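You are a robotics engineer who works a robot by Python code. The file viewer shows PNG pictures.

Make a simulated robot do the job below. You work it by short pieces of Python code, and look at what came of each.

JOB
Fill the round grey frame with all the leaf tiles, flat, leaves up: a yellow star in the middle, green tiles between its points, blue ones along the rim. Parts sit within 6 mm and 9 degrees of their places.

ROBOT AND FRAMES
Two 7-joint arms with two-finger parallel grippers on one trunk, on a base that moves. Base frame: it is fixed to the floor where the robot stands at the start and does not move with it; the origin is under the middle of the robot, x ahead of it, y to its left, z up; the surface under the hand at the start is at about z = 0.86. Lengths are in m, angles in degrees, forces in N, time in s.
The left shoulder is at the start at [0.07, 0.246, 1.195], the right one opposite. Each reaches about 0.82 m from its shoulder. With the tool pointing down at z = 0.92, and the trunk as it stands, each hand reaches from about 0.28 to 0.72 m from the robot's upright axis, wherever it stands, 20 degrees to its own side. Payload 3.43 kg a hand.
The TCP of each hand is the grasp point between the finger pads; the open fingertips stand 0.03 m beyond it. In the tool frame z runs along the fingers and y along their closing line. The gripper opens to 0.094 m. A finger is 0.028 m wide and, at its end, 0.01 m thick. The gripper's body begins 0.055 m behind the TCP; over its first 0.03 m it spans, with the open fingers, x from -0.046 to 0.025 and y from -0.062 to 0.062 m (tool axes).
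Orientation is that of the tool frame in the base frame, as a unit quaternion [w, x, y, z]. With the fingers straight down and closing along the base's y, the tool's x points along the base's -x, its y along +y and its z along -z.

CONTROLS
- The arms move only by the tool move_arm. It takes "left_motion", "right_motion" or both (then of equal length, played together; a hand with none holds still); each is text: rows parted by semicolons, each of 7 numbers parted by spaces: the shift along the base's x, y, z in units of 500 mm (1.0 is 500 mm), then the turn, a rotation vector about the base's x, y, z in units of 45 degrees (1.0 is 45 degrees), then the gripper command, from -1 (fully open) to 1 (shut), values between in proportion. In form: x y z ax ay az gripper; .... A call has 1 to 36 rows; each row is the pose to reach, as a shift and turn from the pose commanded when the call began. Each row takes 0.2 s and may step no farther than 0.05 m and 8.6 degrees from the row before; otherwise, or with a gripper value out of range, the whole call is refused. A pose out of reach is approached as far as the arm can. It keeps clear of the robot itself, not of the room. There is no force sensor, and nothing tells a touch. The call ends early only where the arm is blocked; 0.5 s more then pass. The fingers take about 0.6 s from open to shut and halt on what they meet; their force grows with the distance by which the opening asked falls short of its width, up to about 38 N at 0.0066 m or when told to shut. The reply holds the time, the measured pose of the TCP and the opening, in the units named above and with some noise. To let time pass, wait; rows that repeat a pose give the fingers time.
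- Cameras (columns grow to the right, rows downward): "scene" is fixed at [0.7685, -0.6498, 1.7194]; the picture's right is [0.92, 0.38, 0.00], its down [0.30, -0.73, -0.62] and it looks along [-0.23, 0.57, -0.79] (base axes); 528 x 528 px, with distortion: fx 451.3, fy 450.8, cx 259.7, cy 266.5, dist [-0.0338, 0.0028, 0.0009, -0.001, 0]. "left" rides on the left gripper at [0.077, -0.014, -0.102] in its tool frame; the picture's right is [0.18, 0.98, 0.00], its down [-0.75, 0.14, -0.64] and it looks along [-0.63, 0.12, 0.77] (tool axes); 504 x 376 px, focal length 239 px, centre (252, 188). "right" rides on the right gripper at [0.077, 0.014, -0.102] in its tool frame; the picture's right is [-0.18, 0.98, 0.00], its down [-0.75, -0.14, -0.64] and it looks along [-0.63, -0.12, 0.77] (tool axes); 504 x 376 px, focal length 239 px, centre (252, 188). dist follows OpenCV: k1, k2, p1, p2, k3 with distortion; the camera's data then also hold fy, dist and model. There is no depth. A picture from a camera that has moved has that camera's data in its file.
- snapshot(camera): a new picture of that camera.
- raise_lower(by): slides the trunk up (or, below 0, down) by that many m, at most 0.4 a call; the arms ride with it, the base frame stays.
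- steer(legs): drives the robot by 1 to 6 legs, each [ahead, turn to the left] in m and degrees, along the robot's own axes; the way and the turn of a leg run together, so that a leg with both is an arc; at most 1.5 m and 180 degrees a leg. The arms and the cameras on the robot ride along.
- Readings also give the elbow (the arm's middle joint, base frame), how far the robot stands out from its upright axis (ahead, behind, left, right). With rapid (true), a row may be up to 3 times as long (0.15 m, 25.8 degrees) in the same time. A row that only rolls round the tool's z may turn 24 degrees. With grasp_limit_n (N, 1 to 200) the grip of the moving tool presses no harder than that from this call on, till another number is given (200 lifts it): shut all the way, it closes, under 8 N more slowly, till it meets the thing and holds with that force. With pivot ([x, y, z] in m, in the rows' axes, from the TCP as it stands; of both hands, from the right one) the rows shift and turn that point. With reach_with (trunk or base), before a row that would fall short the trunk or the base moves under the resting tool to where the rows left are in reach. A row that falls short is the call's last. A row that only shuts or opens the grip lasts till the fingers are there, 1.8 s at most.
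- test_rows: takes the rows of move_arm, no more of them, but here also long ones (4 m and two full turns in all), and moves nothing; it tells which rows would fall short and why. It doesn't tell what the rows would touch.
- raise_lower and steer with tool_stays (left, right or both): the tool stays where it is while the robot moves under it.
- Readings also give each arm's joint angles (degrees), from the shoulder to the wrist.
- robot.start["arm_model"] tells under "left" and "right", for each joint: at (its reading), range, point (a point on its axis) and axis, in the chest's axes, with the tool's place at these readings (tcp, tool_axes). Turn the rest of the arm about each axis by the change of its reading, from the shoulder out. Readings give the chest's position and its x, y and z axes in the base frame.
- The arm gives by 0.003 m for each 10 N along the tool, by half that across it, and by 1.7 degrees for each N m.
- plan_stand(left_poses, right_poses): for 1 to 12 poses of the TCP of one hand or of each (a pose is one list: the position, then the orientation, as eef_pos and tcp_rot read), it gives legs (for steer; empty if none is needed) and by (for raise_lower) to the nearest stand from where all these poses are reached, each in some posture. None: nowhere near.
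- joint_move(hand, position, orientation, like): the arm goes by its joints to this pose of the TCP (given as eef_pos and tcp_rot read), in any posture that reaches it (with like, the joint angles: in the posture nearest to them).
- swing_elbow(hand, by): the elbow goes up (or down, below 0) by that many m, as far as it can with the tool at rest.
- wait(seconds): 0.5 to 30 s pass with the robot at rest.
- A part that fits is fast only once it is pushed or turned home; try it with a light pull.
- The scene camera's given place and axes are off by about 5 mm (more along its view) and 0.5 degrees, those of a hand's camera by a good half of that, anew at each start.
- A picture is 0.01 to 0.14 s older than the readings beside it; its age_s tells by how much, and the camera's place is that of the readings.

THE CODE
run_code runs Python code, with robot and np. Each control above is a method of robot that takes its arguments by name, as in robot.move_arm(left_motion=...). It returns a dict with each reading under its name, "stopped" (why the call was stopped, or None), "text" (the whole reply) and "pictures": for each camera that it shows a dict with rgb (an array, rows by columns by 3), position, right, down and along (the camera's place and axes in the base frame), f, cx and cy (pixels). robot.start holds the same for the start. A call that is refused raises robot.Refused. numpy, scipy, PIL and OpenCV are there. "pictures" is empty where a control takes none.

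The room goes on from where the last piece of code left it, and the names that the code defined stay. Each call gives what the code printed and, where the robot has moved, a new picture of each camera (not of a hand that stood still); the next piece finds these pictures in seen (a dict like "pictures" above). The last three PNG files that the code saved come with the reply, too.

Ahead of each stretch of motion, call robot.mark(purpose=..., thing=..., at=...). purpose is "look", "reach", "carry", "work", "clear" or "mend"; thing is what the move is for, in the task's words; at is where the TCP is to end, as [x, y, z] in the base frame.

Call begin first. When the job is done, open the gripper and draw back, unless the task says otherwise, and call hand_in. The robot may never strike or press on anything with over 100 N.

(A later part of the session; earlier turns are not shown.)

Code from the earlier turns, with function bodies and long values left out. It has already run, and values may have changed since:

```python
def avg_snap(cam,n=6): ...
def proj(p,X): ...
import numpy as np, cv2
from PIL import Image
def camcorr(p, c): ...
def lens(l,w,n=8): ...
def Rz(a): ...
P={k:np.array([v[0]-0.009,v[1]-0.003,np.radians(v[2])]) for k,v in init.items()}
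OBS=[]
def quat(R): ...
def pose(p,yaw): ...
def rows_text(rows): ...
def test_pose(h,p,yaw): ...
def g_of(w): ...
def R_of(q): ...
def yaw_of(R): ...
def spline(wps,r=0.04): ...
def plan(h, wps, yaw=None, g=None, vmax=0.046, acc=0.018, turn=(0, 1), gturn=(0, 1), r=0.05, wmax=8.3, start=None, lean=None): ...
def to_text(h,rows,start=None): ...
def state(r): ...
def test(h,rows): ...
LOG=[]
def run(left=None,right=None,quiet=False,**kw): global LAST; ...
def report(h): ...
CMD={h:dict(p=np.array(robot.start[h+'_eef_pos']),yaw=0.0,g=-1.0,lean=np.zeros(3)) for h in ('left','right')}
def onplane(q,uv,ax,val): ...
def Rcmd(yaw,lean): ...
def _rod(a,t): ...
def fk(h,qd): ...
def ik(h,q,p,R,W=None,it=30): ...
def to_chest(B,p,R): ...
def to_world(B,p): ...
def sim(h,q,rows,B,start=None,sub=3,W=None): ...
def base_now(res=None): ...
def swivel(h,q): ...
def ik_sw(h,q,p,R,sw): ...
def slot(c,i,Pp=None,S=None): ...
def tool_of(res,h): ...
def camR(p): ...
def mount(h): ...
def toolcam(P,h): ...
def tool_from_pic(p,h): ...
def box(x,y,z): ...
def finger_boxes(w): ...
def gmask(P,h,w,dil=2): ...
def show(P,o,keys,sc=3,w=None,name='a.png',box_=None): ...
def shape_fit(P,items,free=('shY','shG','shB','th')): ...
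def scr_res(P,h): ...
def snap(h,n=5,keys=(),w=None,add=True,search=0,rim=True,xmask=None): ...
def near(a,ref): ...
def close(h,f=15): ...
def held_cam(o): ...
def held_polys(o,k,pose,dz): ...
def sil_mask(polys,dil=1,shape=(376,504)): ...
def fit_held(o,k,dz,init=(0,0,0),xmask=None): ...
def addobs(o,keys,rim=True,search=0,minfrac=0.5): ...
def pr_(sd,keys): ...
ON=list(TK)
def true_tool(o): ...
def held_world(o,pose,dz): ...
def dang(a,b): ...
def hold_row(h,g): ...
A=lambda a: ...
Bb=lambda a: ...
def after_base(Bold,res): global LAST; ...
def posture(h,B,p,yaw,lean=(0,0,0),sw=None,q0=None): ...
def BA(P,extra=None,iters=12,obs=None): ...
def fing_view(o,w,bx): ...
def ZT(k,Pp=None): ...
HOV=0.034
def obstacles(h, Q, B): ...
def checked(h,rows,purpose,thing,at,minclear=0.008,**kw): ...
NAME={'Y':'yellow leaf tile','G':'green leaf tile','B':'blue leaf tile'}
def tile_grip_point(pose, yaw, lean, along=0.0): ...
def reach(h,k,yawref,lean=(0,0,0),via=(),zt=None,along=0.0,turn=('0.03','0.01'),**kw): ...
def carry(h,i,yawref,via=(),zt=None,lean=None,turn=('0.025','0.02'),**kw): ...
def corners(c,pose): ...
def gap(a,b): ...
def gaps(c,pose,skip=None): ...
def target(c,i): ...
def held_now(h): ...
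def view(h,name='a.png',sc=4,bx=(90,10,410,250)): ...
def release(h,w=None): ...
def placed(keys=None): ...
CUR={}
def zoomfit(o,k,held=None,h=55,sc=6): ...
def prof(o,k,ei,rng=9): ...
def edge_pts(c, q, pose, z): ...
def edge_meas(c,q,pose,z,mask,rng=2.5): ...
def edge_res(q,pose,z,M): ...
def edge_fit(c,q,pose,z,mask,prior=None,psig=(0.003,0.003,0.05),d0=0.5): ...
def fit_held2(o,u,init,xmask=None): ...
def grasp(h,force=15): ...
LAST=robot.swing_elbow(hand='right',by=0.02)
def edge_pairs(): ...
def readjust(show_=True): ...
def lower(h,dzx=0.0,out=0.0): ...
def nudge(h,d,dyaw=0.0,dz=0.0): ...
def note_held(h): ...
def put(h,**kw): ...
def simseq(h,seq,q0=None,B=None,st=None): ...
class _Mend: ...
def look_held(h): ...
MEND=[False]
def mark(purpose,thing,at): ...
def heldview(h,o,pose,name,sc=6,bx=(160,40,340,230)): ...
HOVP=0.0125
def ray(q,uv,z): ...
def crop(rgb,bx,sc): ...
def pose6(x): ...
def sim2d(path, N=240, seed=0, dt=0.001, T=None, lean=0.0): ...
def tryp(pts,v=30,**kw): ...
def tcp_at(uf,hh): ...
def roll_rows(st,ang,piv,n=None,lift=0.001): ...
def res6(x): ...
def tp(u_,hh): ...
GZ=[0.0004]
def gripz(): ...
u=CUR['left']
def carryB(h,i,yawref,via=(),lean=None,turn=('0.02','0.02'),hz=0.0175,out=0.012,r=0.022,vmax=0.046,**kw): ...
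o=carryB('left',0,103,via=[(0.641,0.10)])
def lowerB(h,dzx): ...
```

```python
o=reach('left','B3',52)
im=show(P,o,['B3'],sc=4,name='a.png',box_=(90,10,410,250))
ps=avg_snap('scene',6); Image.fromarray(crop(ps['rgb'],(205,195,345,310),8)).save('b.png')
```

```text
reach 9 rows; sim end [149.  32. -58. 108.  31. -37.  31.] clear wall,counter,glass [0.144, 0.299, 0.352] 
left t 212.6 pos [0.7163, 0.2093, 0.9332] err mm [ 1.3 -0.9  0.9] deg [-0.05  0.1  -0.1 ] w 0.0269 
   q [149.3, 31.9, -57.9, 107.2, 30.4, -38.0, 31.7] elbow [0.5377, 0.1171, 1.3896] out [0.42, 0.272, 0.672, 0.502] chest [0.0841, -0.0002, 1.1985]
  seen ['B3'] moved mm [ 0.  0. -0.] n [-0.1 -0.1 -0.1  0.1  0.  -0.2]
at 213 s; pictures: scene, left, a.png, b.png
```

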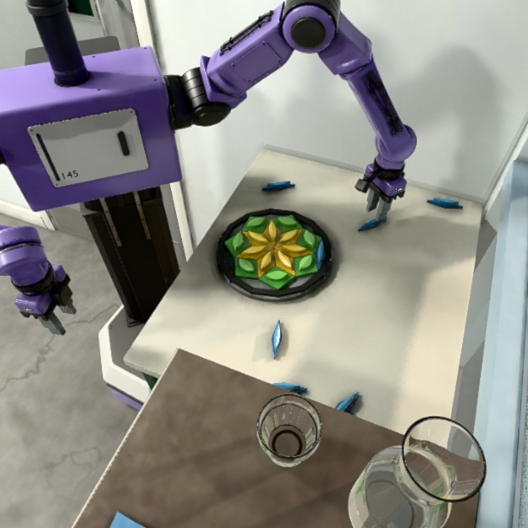

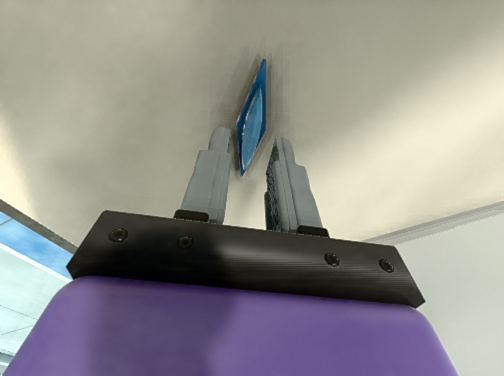

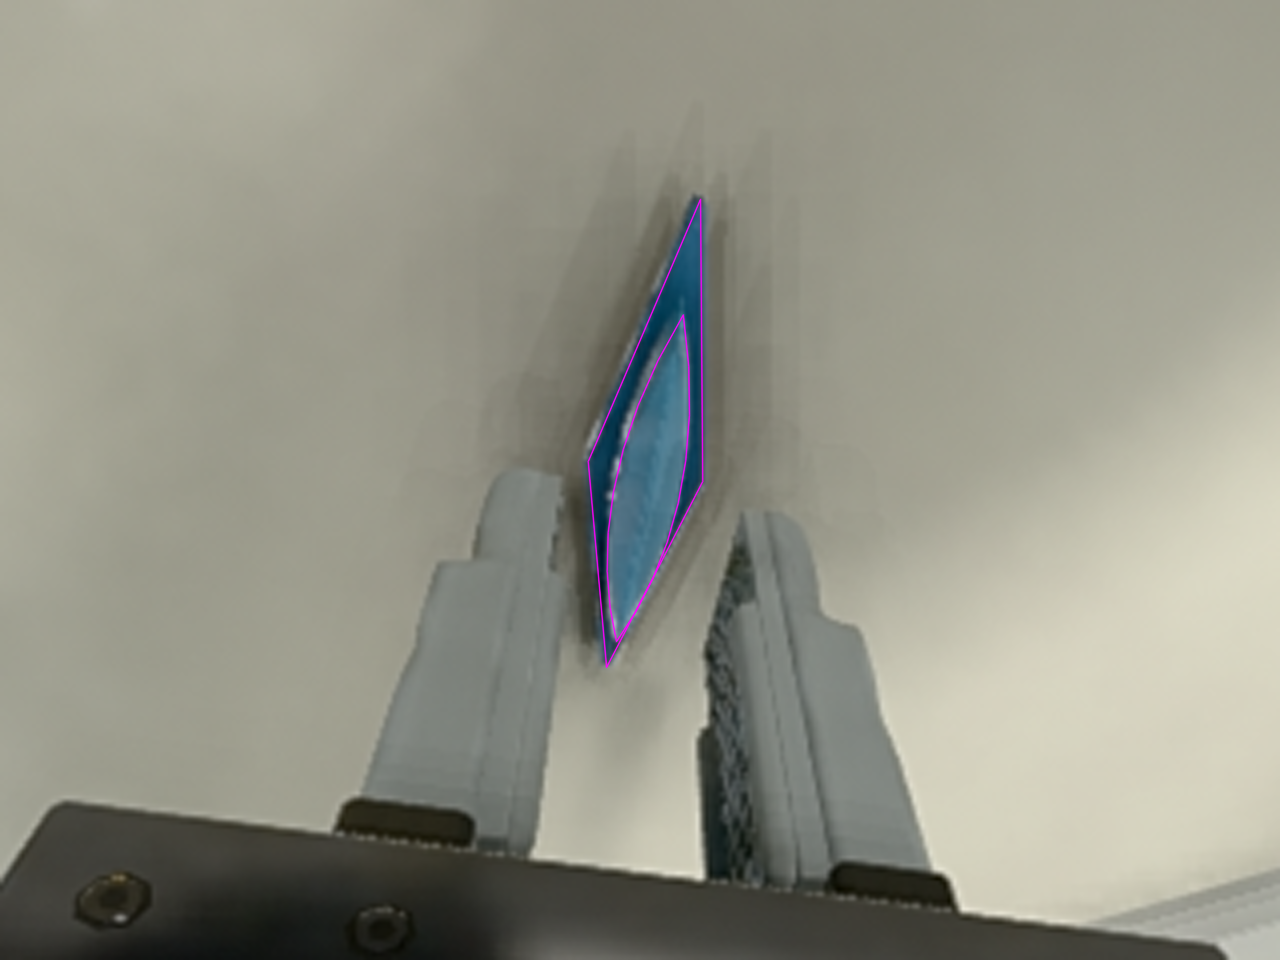

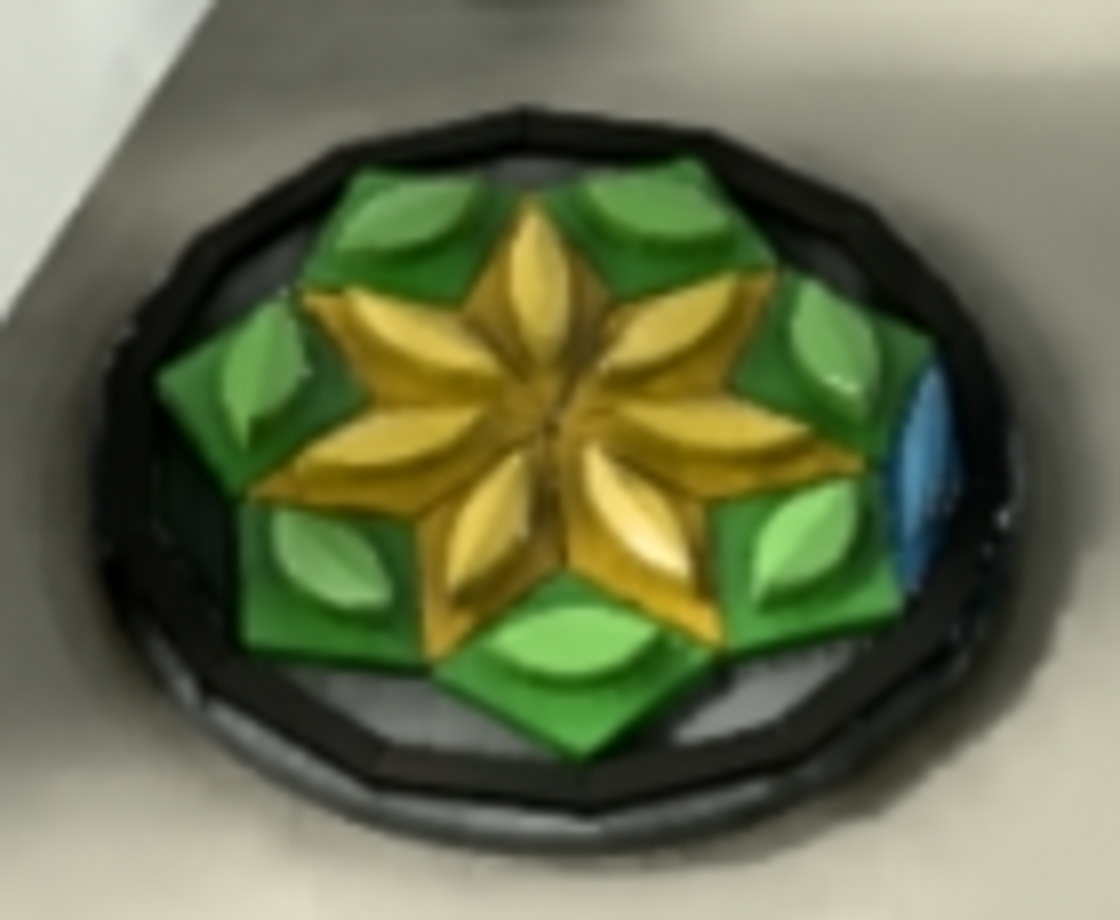

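```python
grasp('left')
o=carryB('left',6,51,via=[(0.655,-0.045)],r=0.04)
```

```text
correction mm [ -1.    0.3 -34. ] deg -0.5 true z - cmd 0.2
  before closing: colour [-0.5 -0.5 -0.3] edges [ 0.3 -0.4  0.3] [2, 11, 11, 8] 0.82 expected [0. 0. 0.]
left t 214.7 pos [0.7143, 0.2101, 0.9001] err mm [ 0.3 -0.4  1.8] deg [-0.15  0.05  0.13] w 0.0109 
   q [146.3, 36.5, -55.1, 105.8, 29.5, -33.2, 29.5] elbow [0.5547, 0.1256, 1.3688] out [0.42, 0.272, 0.67, 0.502] chest [0.0837, -0.0001, 1.1986]
  held [ 0.  -0.2  0.6] [0, 8, 8, 0] rms 0.4 d 0.29
  tile to leaves on the way: 10.9 mm
carry 10 rows; sim end [144.   0. -22. 127.  41. -26.  57.] clear wall,counter,glass [0.144, 0.215, 0.291] 
left t 217.4 pos [0.6015, -0.0504, 0.9273] err mm [ 0.1 -0.4  0.2] deg [ 0.21  0.1  -0.3 ] w 0.0111 
   q [144.1, 0.0, -21.8, 127.0, 40.7, -26.5, 57.3] elbow [0.4493, -0.0332, 1.4166] out [0.433, 0.272, 0.423, 0.502] chest [0.084, -0.0002, 1.1985]
  held [-0.1 -0.   1.4] [0, 8, 8, 0] rms 0.63 d 1.24 seen ['Y2p', 'Y6p', 'G3p', 'G8p'] rim 17 n [-1.1  0.4 -0.   0.2 -0.9 -0.7] res 0.66
  off target mm,deg [-0.5 -1.9  0.3] height 13.2 gaps now {'Y4p': 4.6, 'G8p': 2.6, 'G6p': 2.6, 'rim': 0.4} at target {'Y4p': 3.3, 'G8p': 2.0, 'G6p': 1.6, 'rim': 1.6}
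at 217 s; pictures: scene, left, a.png
```

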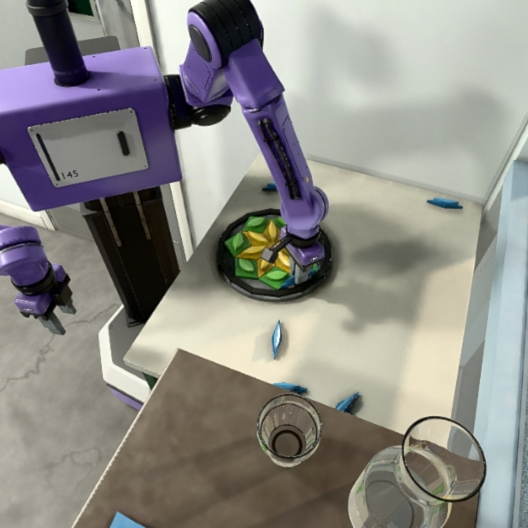

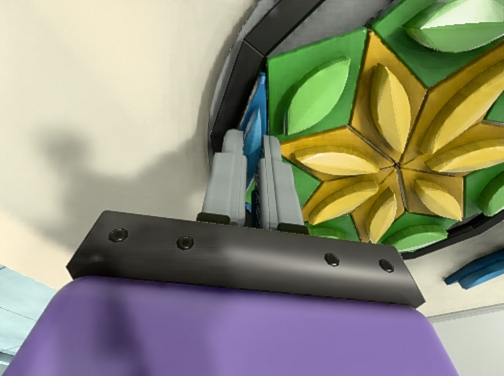

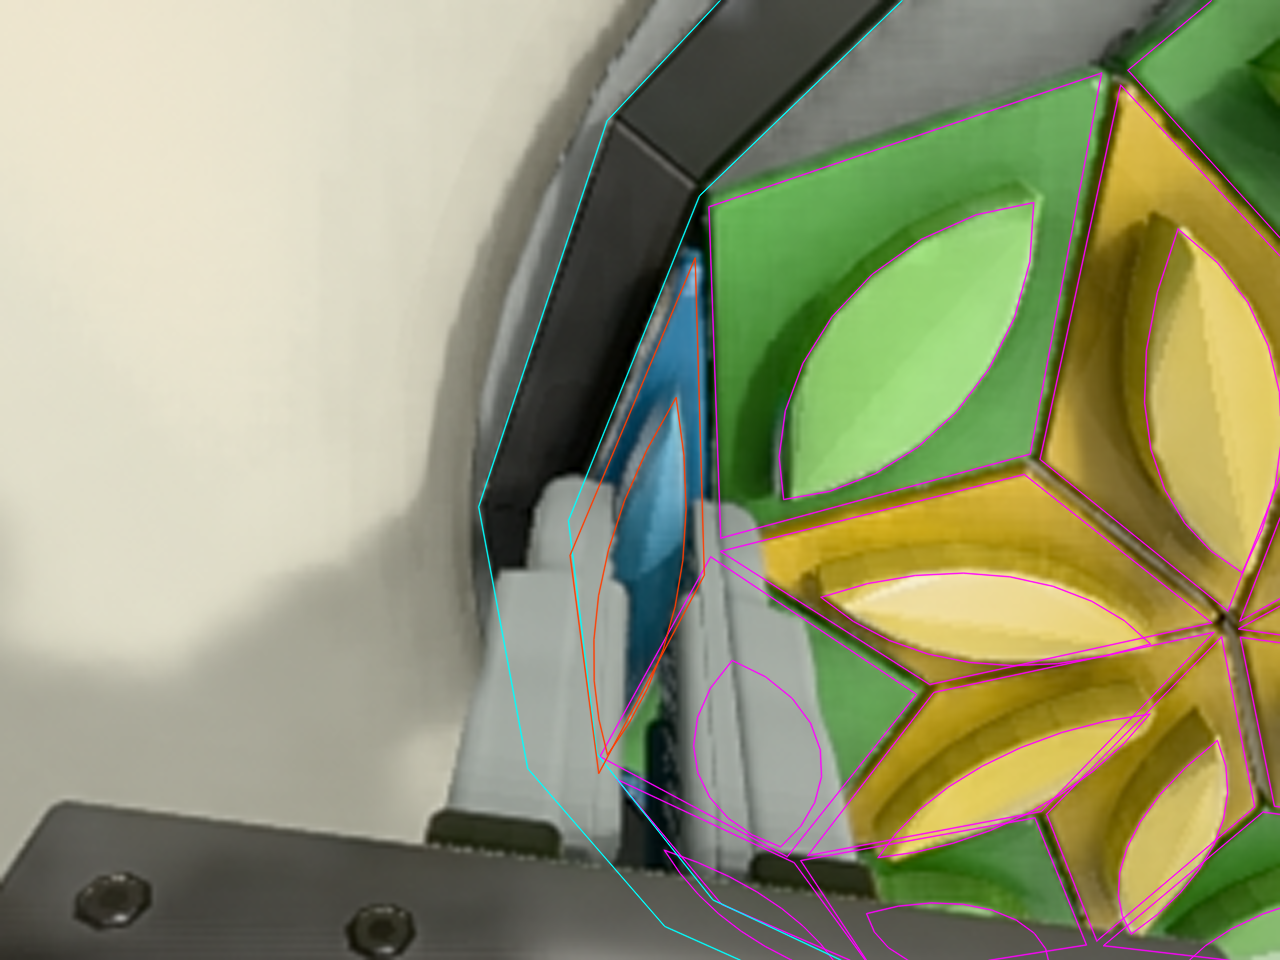

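```python
_fh2=fit_held2
def fit_held2(o,u,init,xmask=None):
    if u['k'][0]!='B': return _fh2(o,u,init,xmask)
    m=gmask(P,o['cam'],o['w'],1)
    if xmask is not None: m=m|xmask
    y0,a0=u.get('y0',-0.0002 if o['cam']=='left' else 0.0),u.get('a0',0.002)
    f=edge_fit('B',held_cam(o),init,u['dz'],m,prior=[u['pre'][0],y0,a0],psig=(0.0004,0.00025,0.004))
    return f if f else dict(pose=np.array(init),n=0,rms=0,d=0)
u=CUR['left']; u['held']=[fit_held2(oo,u,u['held'][0])['pose'] for oo in (u['og'],u['o'])]; print(np.round(np.array(u['held'])*[1e3,1e3,57.3],2))
if lowerB('left',0.0003): release('left',0.020)
```

```text
[[ 0.03 -0.34  0.2 ]
 [-0.03 -0.22  0.09]]
  smallest gap to come 1.1 mm; largest shift 0.9 mm
left t 218.5 pos [0.6022, -0.0481, 0.9169] err mm [ 0.7 -0.1  2.1] deg [ 0.05  0.15 -0.26] w 0.0111 
   q [142.3, 1.7, -21.5, 126.5, 40.7, -24.2, 56.0] elbow [0.4583, -0.0343, 1.4117] out [0.431, 0.272, 0.426, 0.502] chest [0.0841, 0.0, 1.1986]
  held [ 0. -0.  0.] [0, 8, 8, 0] rms 0.88 d 0.41 seen ['Y2p', 'Y4p', 'Y6p', 'G8p'] rim 14 n [-0.1  0.9 -0.4 -0.9  0.2  0.6] res 0.75
  off target mm,deg [ 0.4  0.8 -0.1] height 0.7 gaps now {'Y4p': 2.9, 'G8p': 1.7, 'G6p': 1.3, 'rim': 1.9} at target {'Y4p': 3.3, 'G8p': 1.8, 'G6p': 1.6, 'rim': 1.7}
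seated True
   B3p slot 6 off [1.1 2.3 0.4] {'Y4p': 2.6, 'G8p': 2.2, 'G6p': -0.7, 'rim': 2.3}
at 219 s; pictures: scene, left, a.png
```

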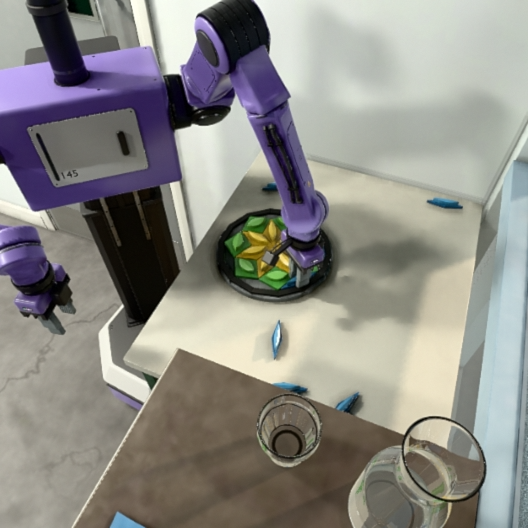

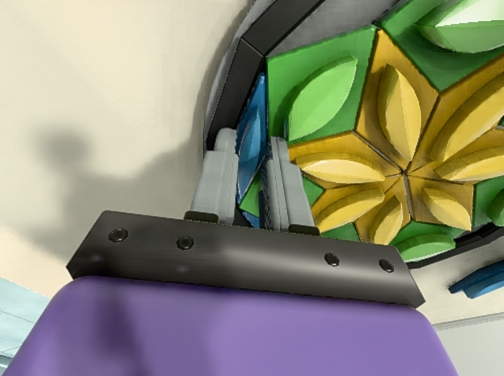

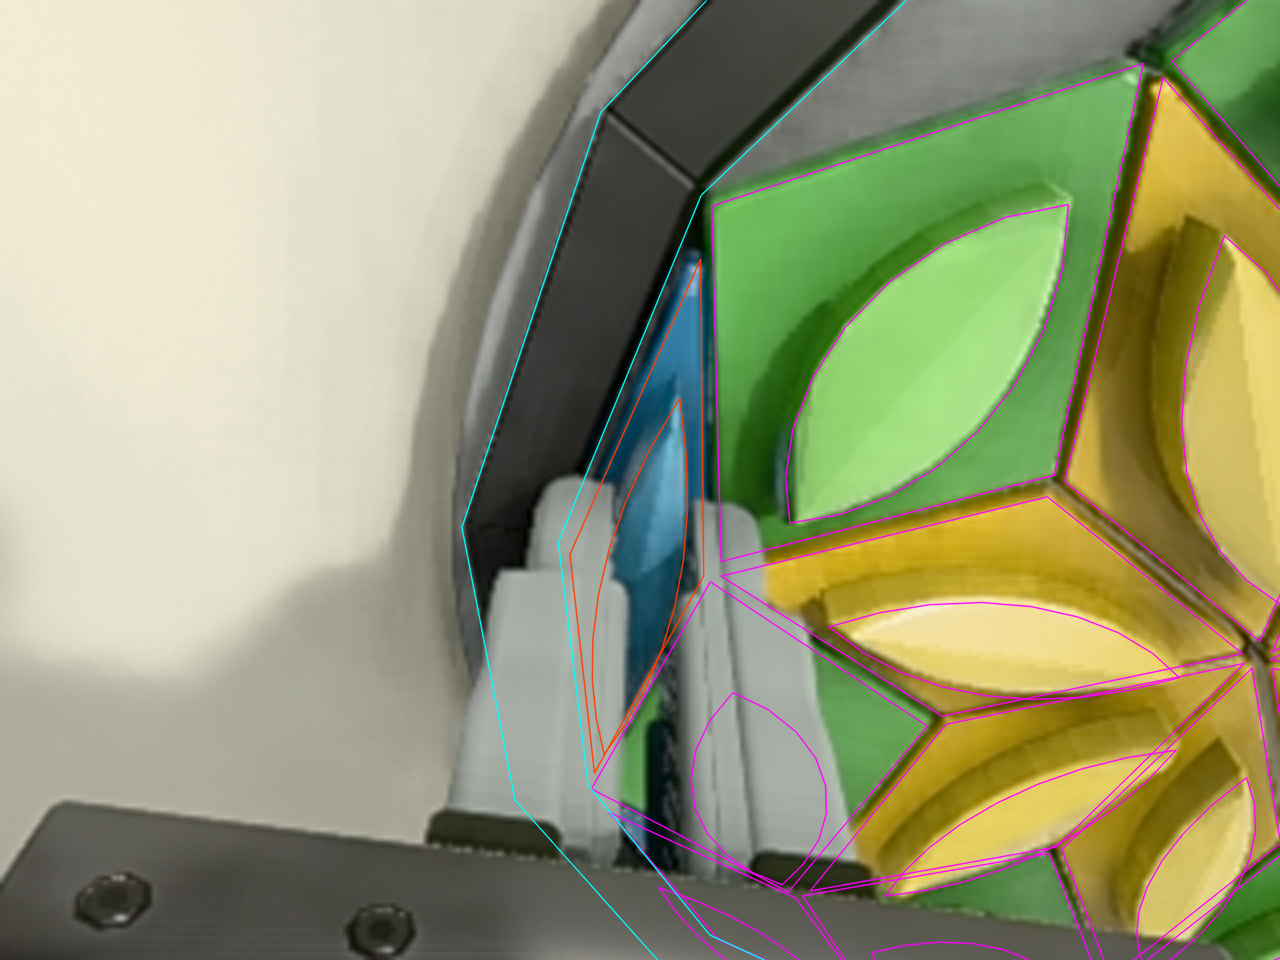

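```python
_addobs=addobs
def addobs(o,keys,**kw): return _addobs(o,[k for k in keys if not(k[0]=='B' and k.endswith('p'))],**kw)
for k in ('B8p','B3p'):
    L_=[o for o in OBS if k in o['tiles']]
    for o in L_[1:]: del o['tiles'][k]
BA(P,iters=4); placed(['B8p','B3p','G8p','G3p','G6p','G7p'])
h='left'; c=CMD[h]; B=base_now(); print(P['B4'])
for lean in [(4,-3,0),(5,-3,0),(5,-4,0),(5,-5,0),(5,-7,0),(6,-4,0)]:
    yaw=near(np.degrees(P['B4'][2]),8); g=tile_grip_point(P['B4'],yaw,lean); hv=g+[0,0,HOV]
    rows=plan(h,[[c['p'][0],c['p'][1],0.958],[hv[0],hv[1],0.954],hv,g],yaw=yaw,lean=lean,turn=('0.03','0.12'))
    Q,E,er=sim(h,LAST[h+'_joint angles'],rows,B,sub=2); print(lean,np.round(Q[-1]),np.round(er.max()*1e3,1),[float(v) for v in obstacles(h,Q,B)],np.round(E[-1],3),test(h,rows)[:110])
```

```text
B8p slot 0 off [ 1.  -0.9 -1.1] {'Y7p': 4.6, 'G7p': 2.5, 'G6p': 1.1, 'rim': 1.1}
   B3p slot 6 off [ 0.3 -0.  -0.5] {'Y4p': 2.9, 'G8p': 1.7, 'G6p': 1.3, 'rim': 1.9}
   G8p slot 5 off [-0.3 -1.5  1.2] {'Y2p': 1.9, 'Y4p': 2.9, 'G3p': 3.2, 'G6p': 4.1, 'B3p': 1.7, 'rim': 1.3}
   G3p slot 4 off [ 0.3 -0.9  0.1] {'Y3p': 3.0, 'Y2p': 1.4, 'G1p': 3.8, 'G8p': 3.2, 'rim': 1.7}
   G6p slot 6 off [ 1.4 -0.6 -1.2] {'Y4p': 1.9, 'Y7p': 2.9, 'G8p': 4.1, 'G7p': 3.5, 'B8p': 1.1, 'B3p': 1.3, 'rim': 0.9}
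   G7p slot 0 off [ 1.  -1.1 -0.4] {'Y5p': 2.6, 'Y7p': 1.2, 'G4p': 4.2, 'G6p': 3.5, 'B8p': 2.5, 'rim': 2.1}
[0.8789 0.3577 0.114 ]
(4, -3, 0) [122.  72. -27.  37.  11. -69.   5.] 0.0 [0.017, 0.221, 0.307] [0.582 0.224 1.217] every row is in reach
(5, -3, 0) [122.  71. -28.  38.  11. -68.   6.] 0.0 [0.018, 0.221, 0.307] [0.584 0.221 1.22 ] every row is in reach
(5, -4, 0) [126.  70. -32.  41.  10. -65.   5.] 0.0 [0.018, 0.221, 0.307] [0.583 0.221 1.227] every row is in reach
(5, -5, 0) [129.  70. -35.  43.  10. -63.   4.] 0.0 [0.019, 0.221, 0.307] [0.582 0.222 1.233] every row is in reach
(5, -7, 0) [134.  69. -40.  47.   9. -58.   2.] 0.0 [0.019, 0.221, 0.307] [0.58  0.223 1.244] every row is in reach
(6, -4, 0) [125.  69. -32.  41.  11. -64.   5.] 0.0 [0.02, 0.221, 0.307] [0.584 0.218 1.228] every row is in reach
at 219 s; pictures: scene
```

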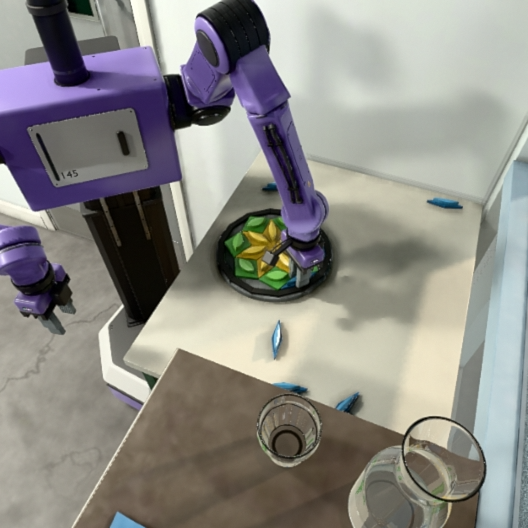

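```python
qt=toolcam(P,'left')
def rayz(q,uv,z):
    d=q['along']+q['right']*(uv[0]-q['cx'])/q['f']+q['down']*(uv[1]-q['cy'])/q['f']; return q['position']+d*(z-q['position'][2])/d[2]
def rayx(q,uv,x):
    d=q['along']+q['right']*(uv[0]-q['cx'])/q['f']+q['down']*(uv[1]-q['cy'])/q['f']; return q['position']+d*(x-q['position'][0])/d[0]
print('housing front corners',rayz(qt,(105,211),-0.055),rayz(qt,(394,247),-0.055))
print('housing back corners',rayx(qt,(66,267),0.022),rayx(qt,(425,302),0.022),'purple',rayx(qt,(0,372),0.022),rayx(qt,(458,375),0.022))
for lean in [(4,0,0),(4,-1.5,0),(5,0,0)]:
    yaw=near(np.degrees(P['B4'][2]),8); g=tile_grip_point(P['B4'],yaw,lean); hv=g+[0,0,HOV]
    rows=plan(h,[[c['p'][0],c['p'][1],0.958],[hv[0],hv[1],0.954],hv,g],yaw=yaw,lean=lean,turn=('0.03','0.12'))
    Q,E,er=sim(h,LAST[h+'_joint angles'],rows,B,sub=2); print(lean,np.round(Q[-1]),np.round(er.max()*1e3,1),[float(v) for v in obstacles(h,Q,B)],np.round(E[-1],3),test(h,rows)[:110])
ps=avg_snap('scene',8); qs=camcorr(ps,P['c_scene']); bs=(390,150,500,240); sc=10; im=crop(ps['rgb'],bs,sc)
for y,col in ((0.40,(255,0,0)),(0.42,(0,160,0))):
    pts=proj(qs,np.c_[np.linspace(0.7,0.985,10),np.full(10,y),np.full(10,0.8603)]); cv2.polylines(im,[np.round(((pts-bs[:2]+.5)*sc-.5)*16).astype(np.int32)],False,col,1,cv2.LINE_AA,4)
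Image.fromarray(im).save('a.png')
```

```text
housing front corners [ 0.0228 -0.0467 -0.055 ] [ 0.0226  0.0474 -0.055 ]
housing back corners [ 0.022  -0.0476 -0.0732] [ 0.022   0.0484 -0.0734] purple [ 0.022  -0.0471 -0.0936] [ 0.022   0.0465 -0.0904]
(4, 0, 0) [103.  72. -13.  26.  19. -79.   8.] 0.0 [0.016, 0.221, 0.307] [0.585 0.218 1.189] every row is in reach
(4, -1.5, 0) [114.  72. -20.  32.  14. -73.   6.] 0.0 [0.016, 0.221, 0.307] [0.584 0.221 1.205] every row is in reach
(5, 0, 0) [105.  72. -15.  28.  18. -78.   8.] 0.0 [0.018, 0.221, 0.307] [0.586 0.216 1.192] every row is in reach
at 219 s; pictures: scene, a.png
```

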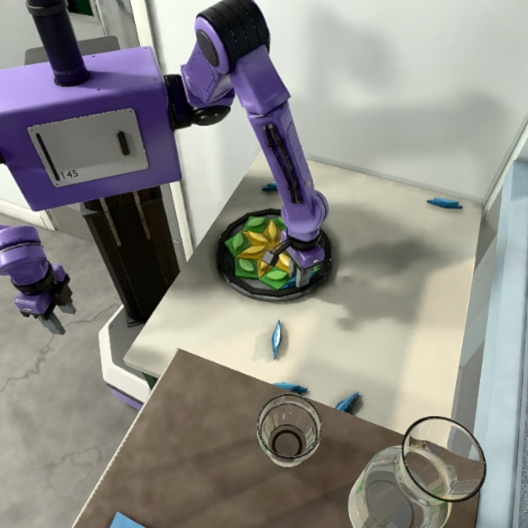

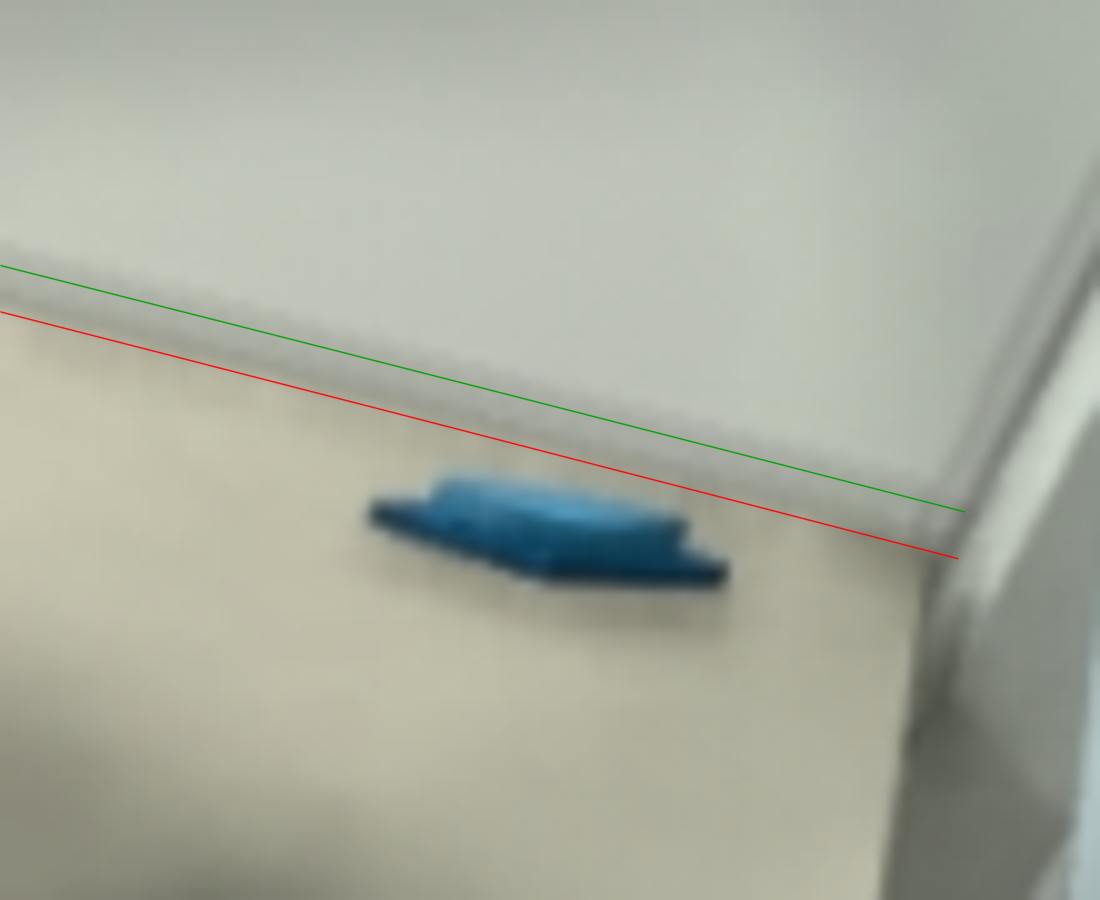

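```python
o=reach('left','B4',8,lean=(5,-2,0),turn=('0.03','0.12'))
im=show(P,o,['B4'],sc=4,name='a.png',box_=(90,10,410,250))
```

```text
reach 14 rows; sim end [131.  68. -37.  39.  13. -72.   7.] clear wall,counter,glass [0.018, 0.221, 0.307] 
left t 222.4 pos [0.8785, 0.3546, 0.9346] err mm [ 0.2 -0.7  0.8] deg [-0.06 -0.01 -0.1 ] w 0.027 
   q [130.6, 67.7, -38.3, 39.6, 15.2, -72.3, 6.0] elbow [0.584, 0.216, 1.2423] out [0.42, 0.272, 0.88, 0.502] chest [0.0842, 0.0001, 1.1983]
  seen ['B4'] moved mm [-0.1 -0.4 -0.1] n [ 0.5  0.1  0.1 -0.1  0.4  0.1]
at 222 s; pictures: scene, left, a.png
```

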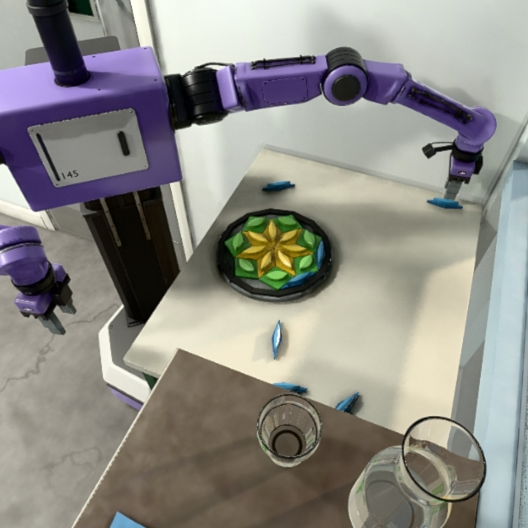

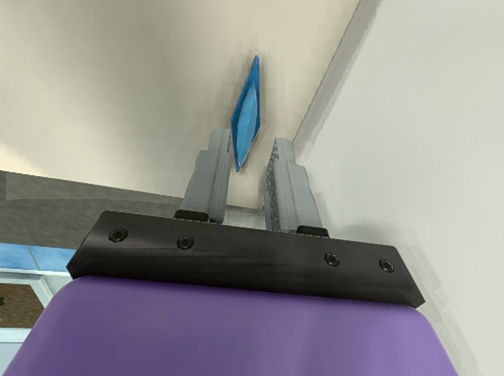

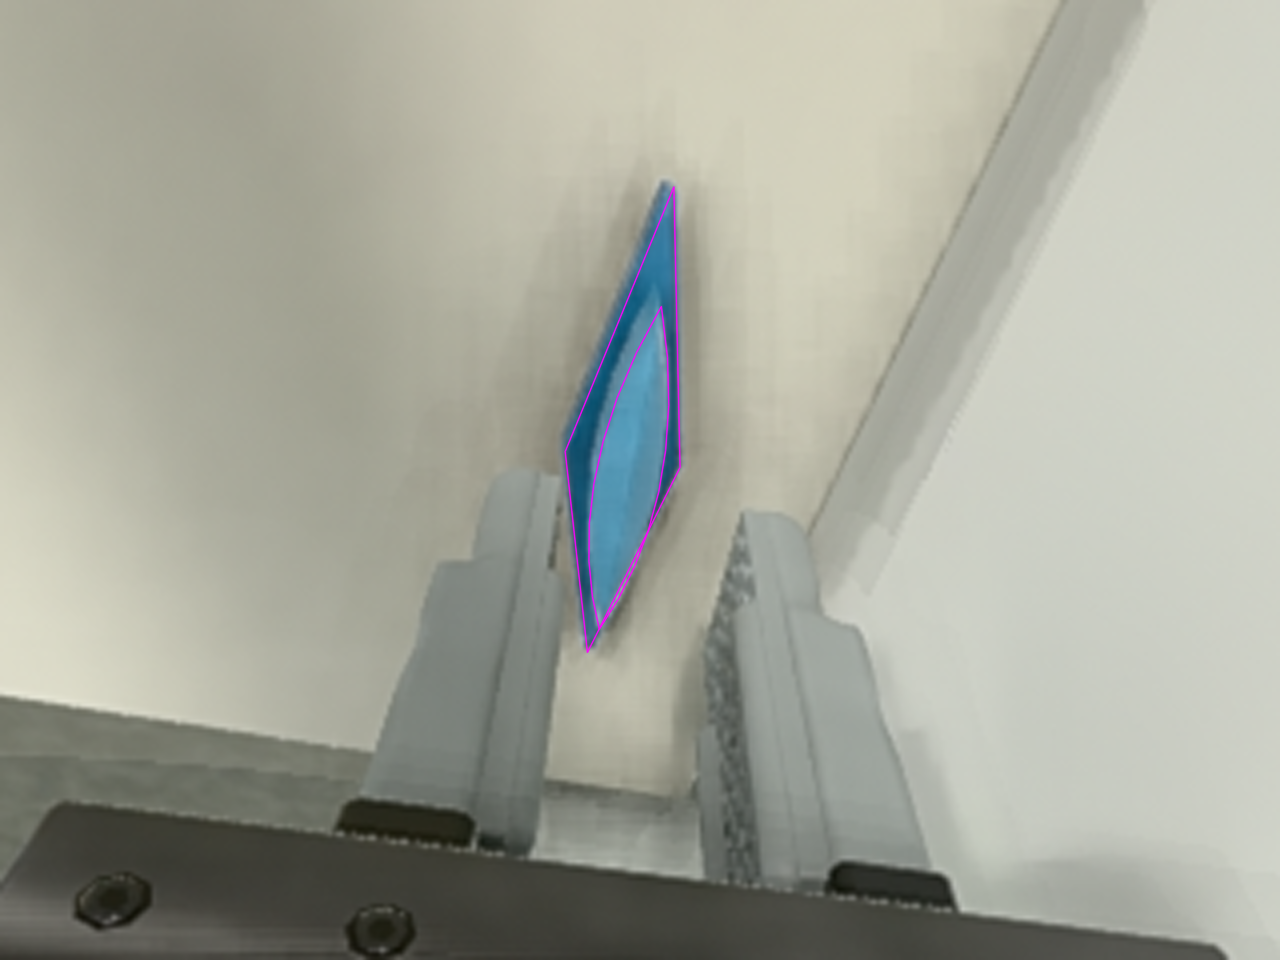

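```python
GZ[0]=-0.0004
grasp('left'); GZ[0]=0.0004
u=CUR['left']; og=u['og']; og['cmd']=dict(og['cmd']); og['cmd']['lean']=np.array([0,-2.,0])
f=fit_held2(og,u,[u['pre'][0],-0.0002,0]); u['held']=[f['pose']]; print(np.round(f['pose']*[1e3,1e3,57.3],2),f['n'],f['rms'],f['d'],u['dz'])
f=edge_fit('B',held_cam(og),u['held'][0],u['dz'],gmask(P,'left',og['w'],1),psig=(0.0004,0.002,0.06)); print('free',np.round(f['pose']*[1e3,1e3,57.3],2),f['d'])
heldview('left',og,u['held'][-1],'a.png')
```

```text
correction mm [ -0.   -0.3 -35. ] deg -0.1 true z - cmd -0.0
  before closing: colour [ 0.5  2.  -0.2] edges [-0.1  2.   0.3] [0, 11, 11, 11] 0.57 expected [0.9 2.3 0. ]
left t 224.9 pos [0.8778, 0.3536, 0.9022] err mm [-0.5 -1.4  3.4] deg [-0.17 -0.13  0.1 ] w 0.0111 
   q [118.6, 70.5, -26.9, 36.1, 14.4, -70.2, 5.4] elbow [0.5844, 0.2203, 1.213] out [0.42, 0.272, 0.879, 0.502] chest [0.0838, -0.0001, 1.1983]
  held [ 0.5 -0.1  0.1] [0, 6, 0, 0] rms 0.55 d 0.88
[ 0.53  0.2  -0.07] [0, 8, 9, 0] 0.7835905602382933 0.4280626649959449 -0.03874022590718681
free [ 0.5   0.04 -0.91] 0.5950033713258478
at 225 s; pictures: scene, left, a.png
```

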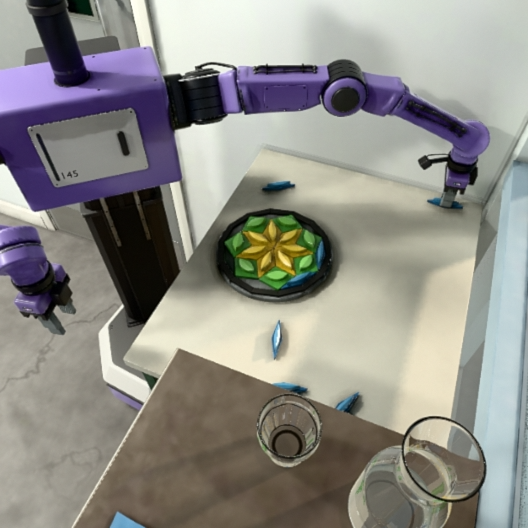

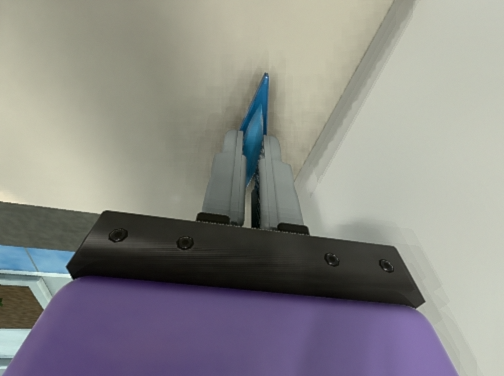

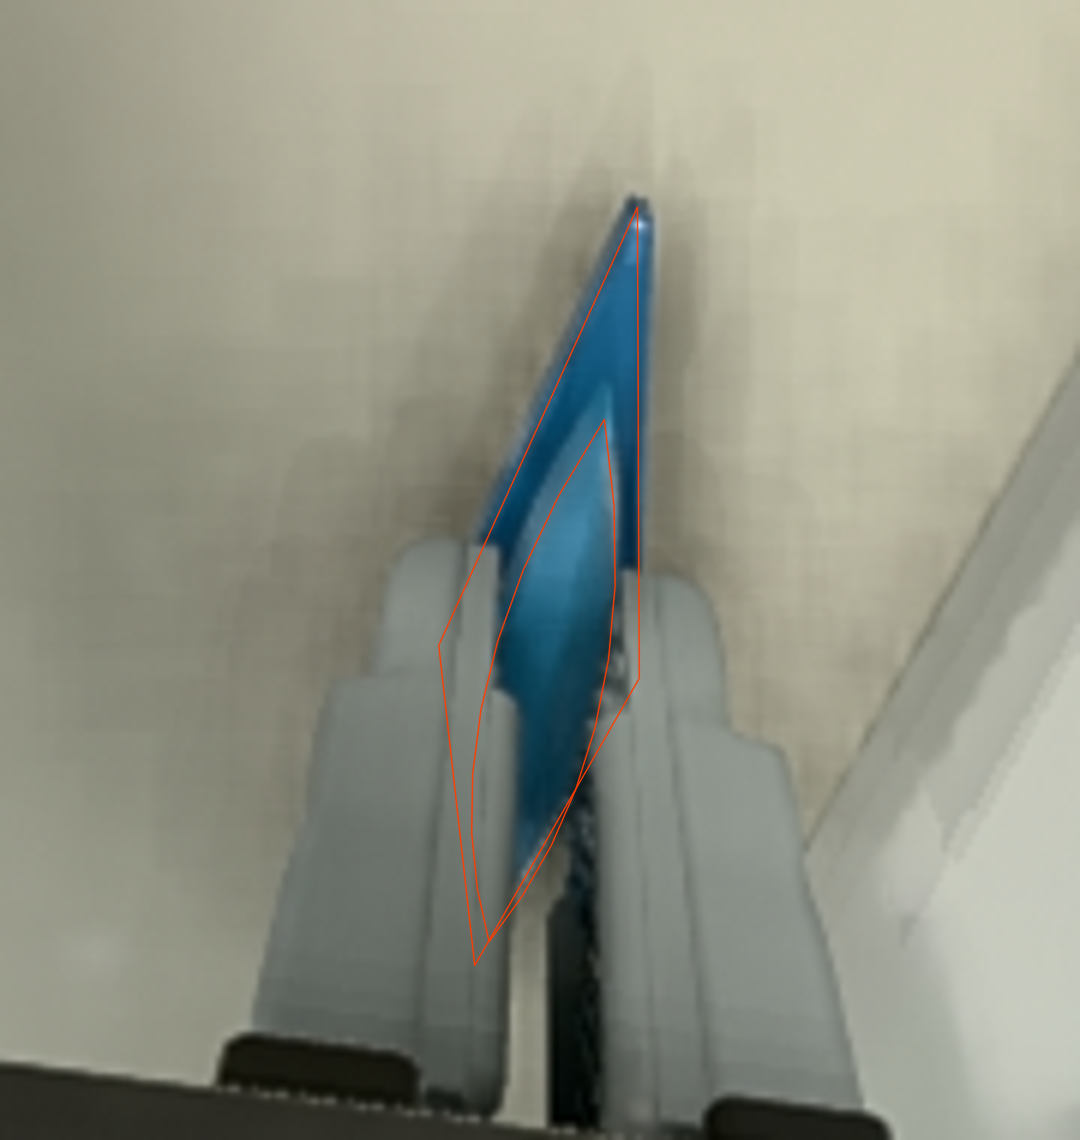

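```python
print(u['op']['err']*1e3,og['err']*1e3,LOG[-2][2]['left_eef_pos'])
u['zg']=0.9002; u['dz']=-0.0406
c=CMD['left']; s=target('B',5); print(s, gaps('B',s))
hz=0.0175; zt=u['zg']+P['fs'][4]+hz
rows=plan('left',[[c['p'][0],c['p'][1],zt],[0.66,-0.10,zt],[0.56,-0.112,zt],[s[0],s[1]-0.012,zt],[s[0],s[1],zt-0.005]],yaw=0,lean=(0,-2,0),turn=('0.07','0.02'),r=0.06)
Q,E,er=sim('left',LAST['left_joint angles'],rows,base_now(),sub=2); print(np.round(Q[::2])); print(er.max(),obstacles('left',Q,base_now()),test('left',rows))
```

```text
[0.0594 0.5157 0.3048] [-0.4779 -1.4373  2.0817] [0.8795, 0.3547, 0.8997]
[ 0.5135 -0.0921  0.0008] {'Y2p': 3.2, 'G3p': 1.9, 'G8p': 1.0, 'rim': 1.4}
[[122.  70. -30.  37.  14. -71.   6.]
 [142.  55. -49.  64.  13. -58.   5.]
 [144.  42. -48.  84.  12. -47.   7.]
 [144.  32. -43.  98.  12. -39.  11.]
 [143.  22. -35. 107.  14. -35.  17.]
 [141.  12. -26. 111.  18. -33.  25.]
 [142.   3. -16. 116.  21. -30.  32.]
 [148.  -4.  -7. 130.  23. -21.  34.]
 [151.  -4.  -5. 137.  23. -15.  33.]]
3.2386484662971124e-05 (np.float64(0.019), np.float64(0.21), np.float64(0.263)) every row is in reach
at 225 s; pictures: scene
```

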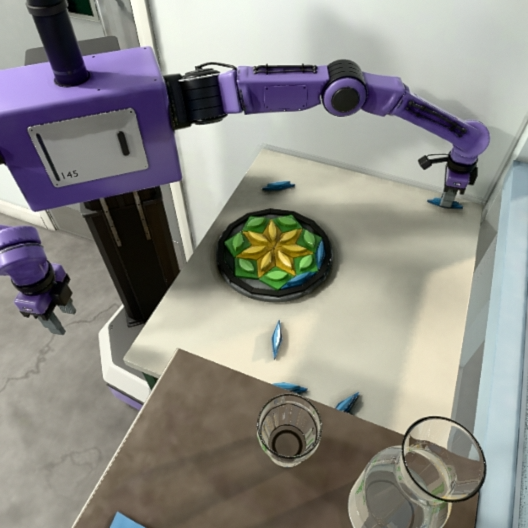

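```python
u['zg']=0.8995; u['dz']=-0.0398
o=carryB('left',5,0,via=[(0.665,-0.108)],lean=(0,-2,0),turn=('0.07','0.02'),r=0.06)
heldview('left',o,u['held'][-1],'b.png')
```

```text
tile to leaves on the way: 10.5 mm
carry 17 rows; sim end [150.  -4.  -5. 137.  23. -15.  33.] clear wall,counter,glass [0.019, 0.211, 0.259] 
left t 228.8 pos [0.514, -0.0933, 0.9283] err mm [ 1. -1.  0.] deg [-0.12  0.05  0.22] w 0.0111 
   q [150.9, -4.2, -4.5, 137.5, 23.6, -15.0, 32.8] elbow [0.4088, -0.032, 1.4375] out [0.42, 0.272, 0.318, 0.502] chest [0.0843, 0.0001, 1.1983]
  held [ 0.5  0.2 -0.1] [0, 7, 9, 0] rms 0.49 d 0.9 seen ['B5', 'Y3p', 'Y7p', 'G1p', 'G3p'] rim 13 n [ 0.3  0.1  0.1  0.3  0.5 -0.2] res 0.6
  off target mm,deg [-0.1 -1.3  0.1] height 12.9 gaps now {'Y2p': 4.5, 'G3p': 3.1, 'G8p': 2.2, 'rim': 0.1} at target {'Y2p': 3.2, 'G3p': 1.9, 'G8p': 1.0, 'rim': 1.4}
at 229 s; pictures: scene, left, a.png, b.png
```

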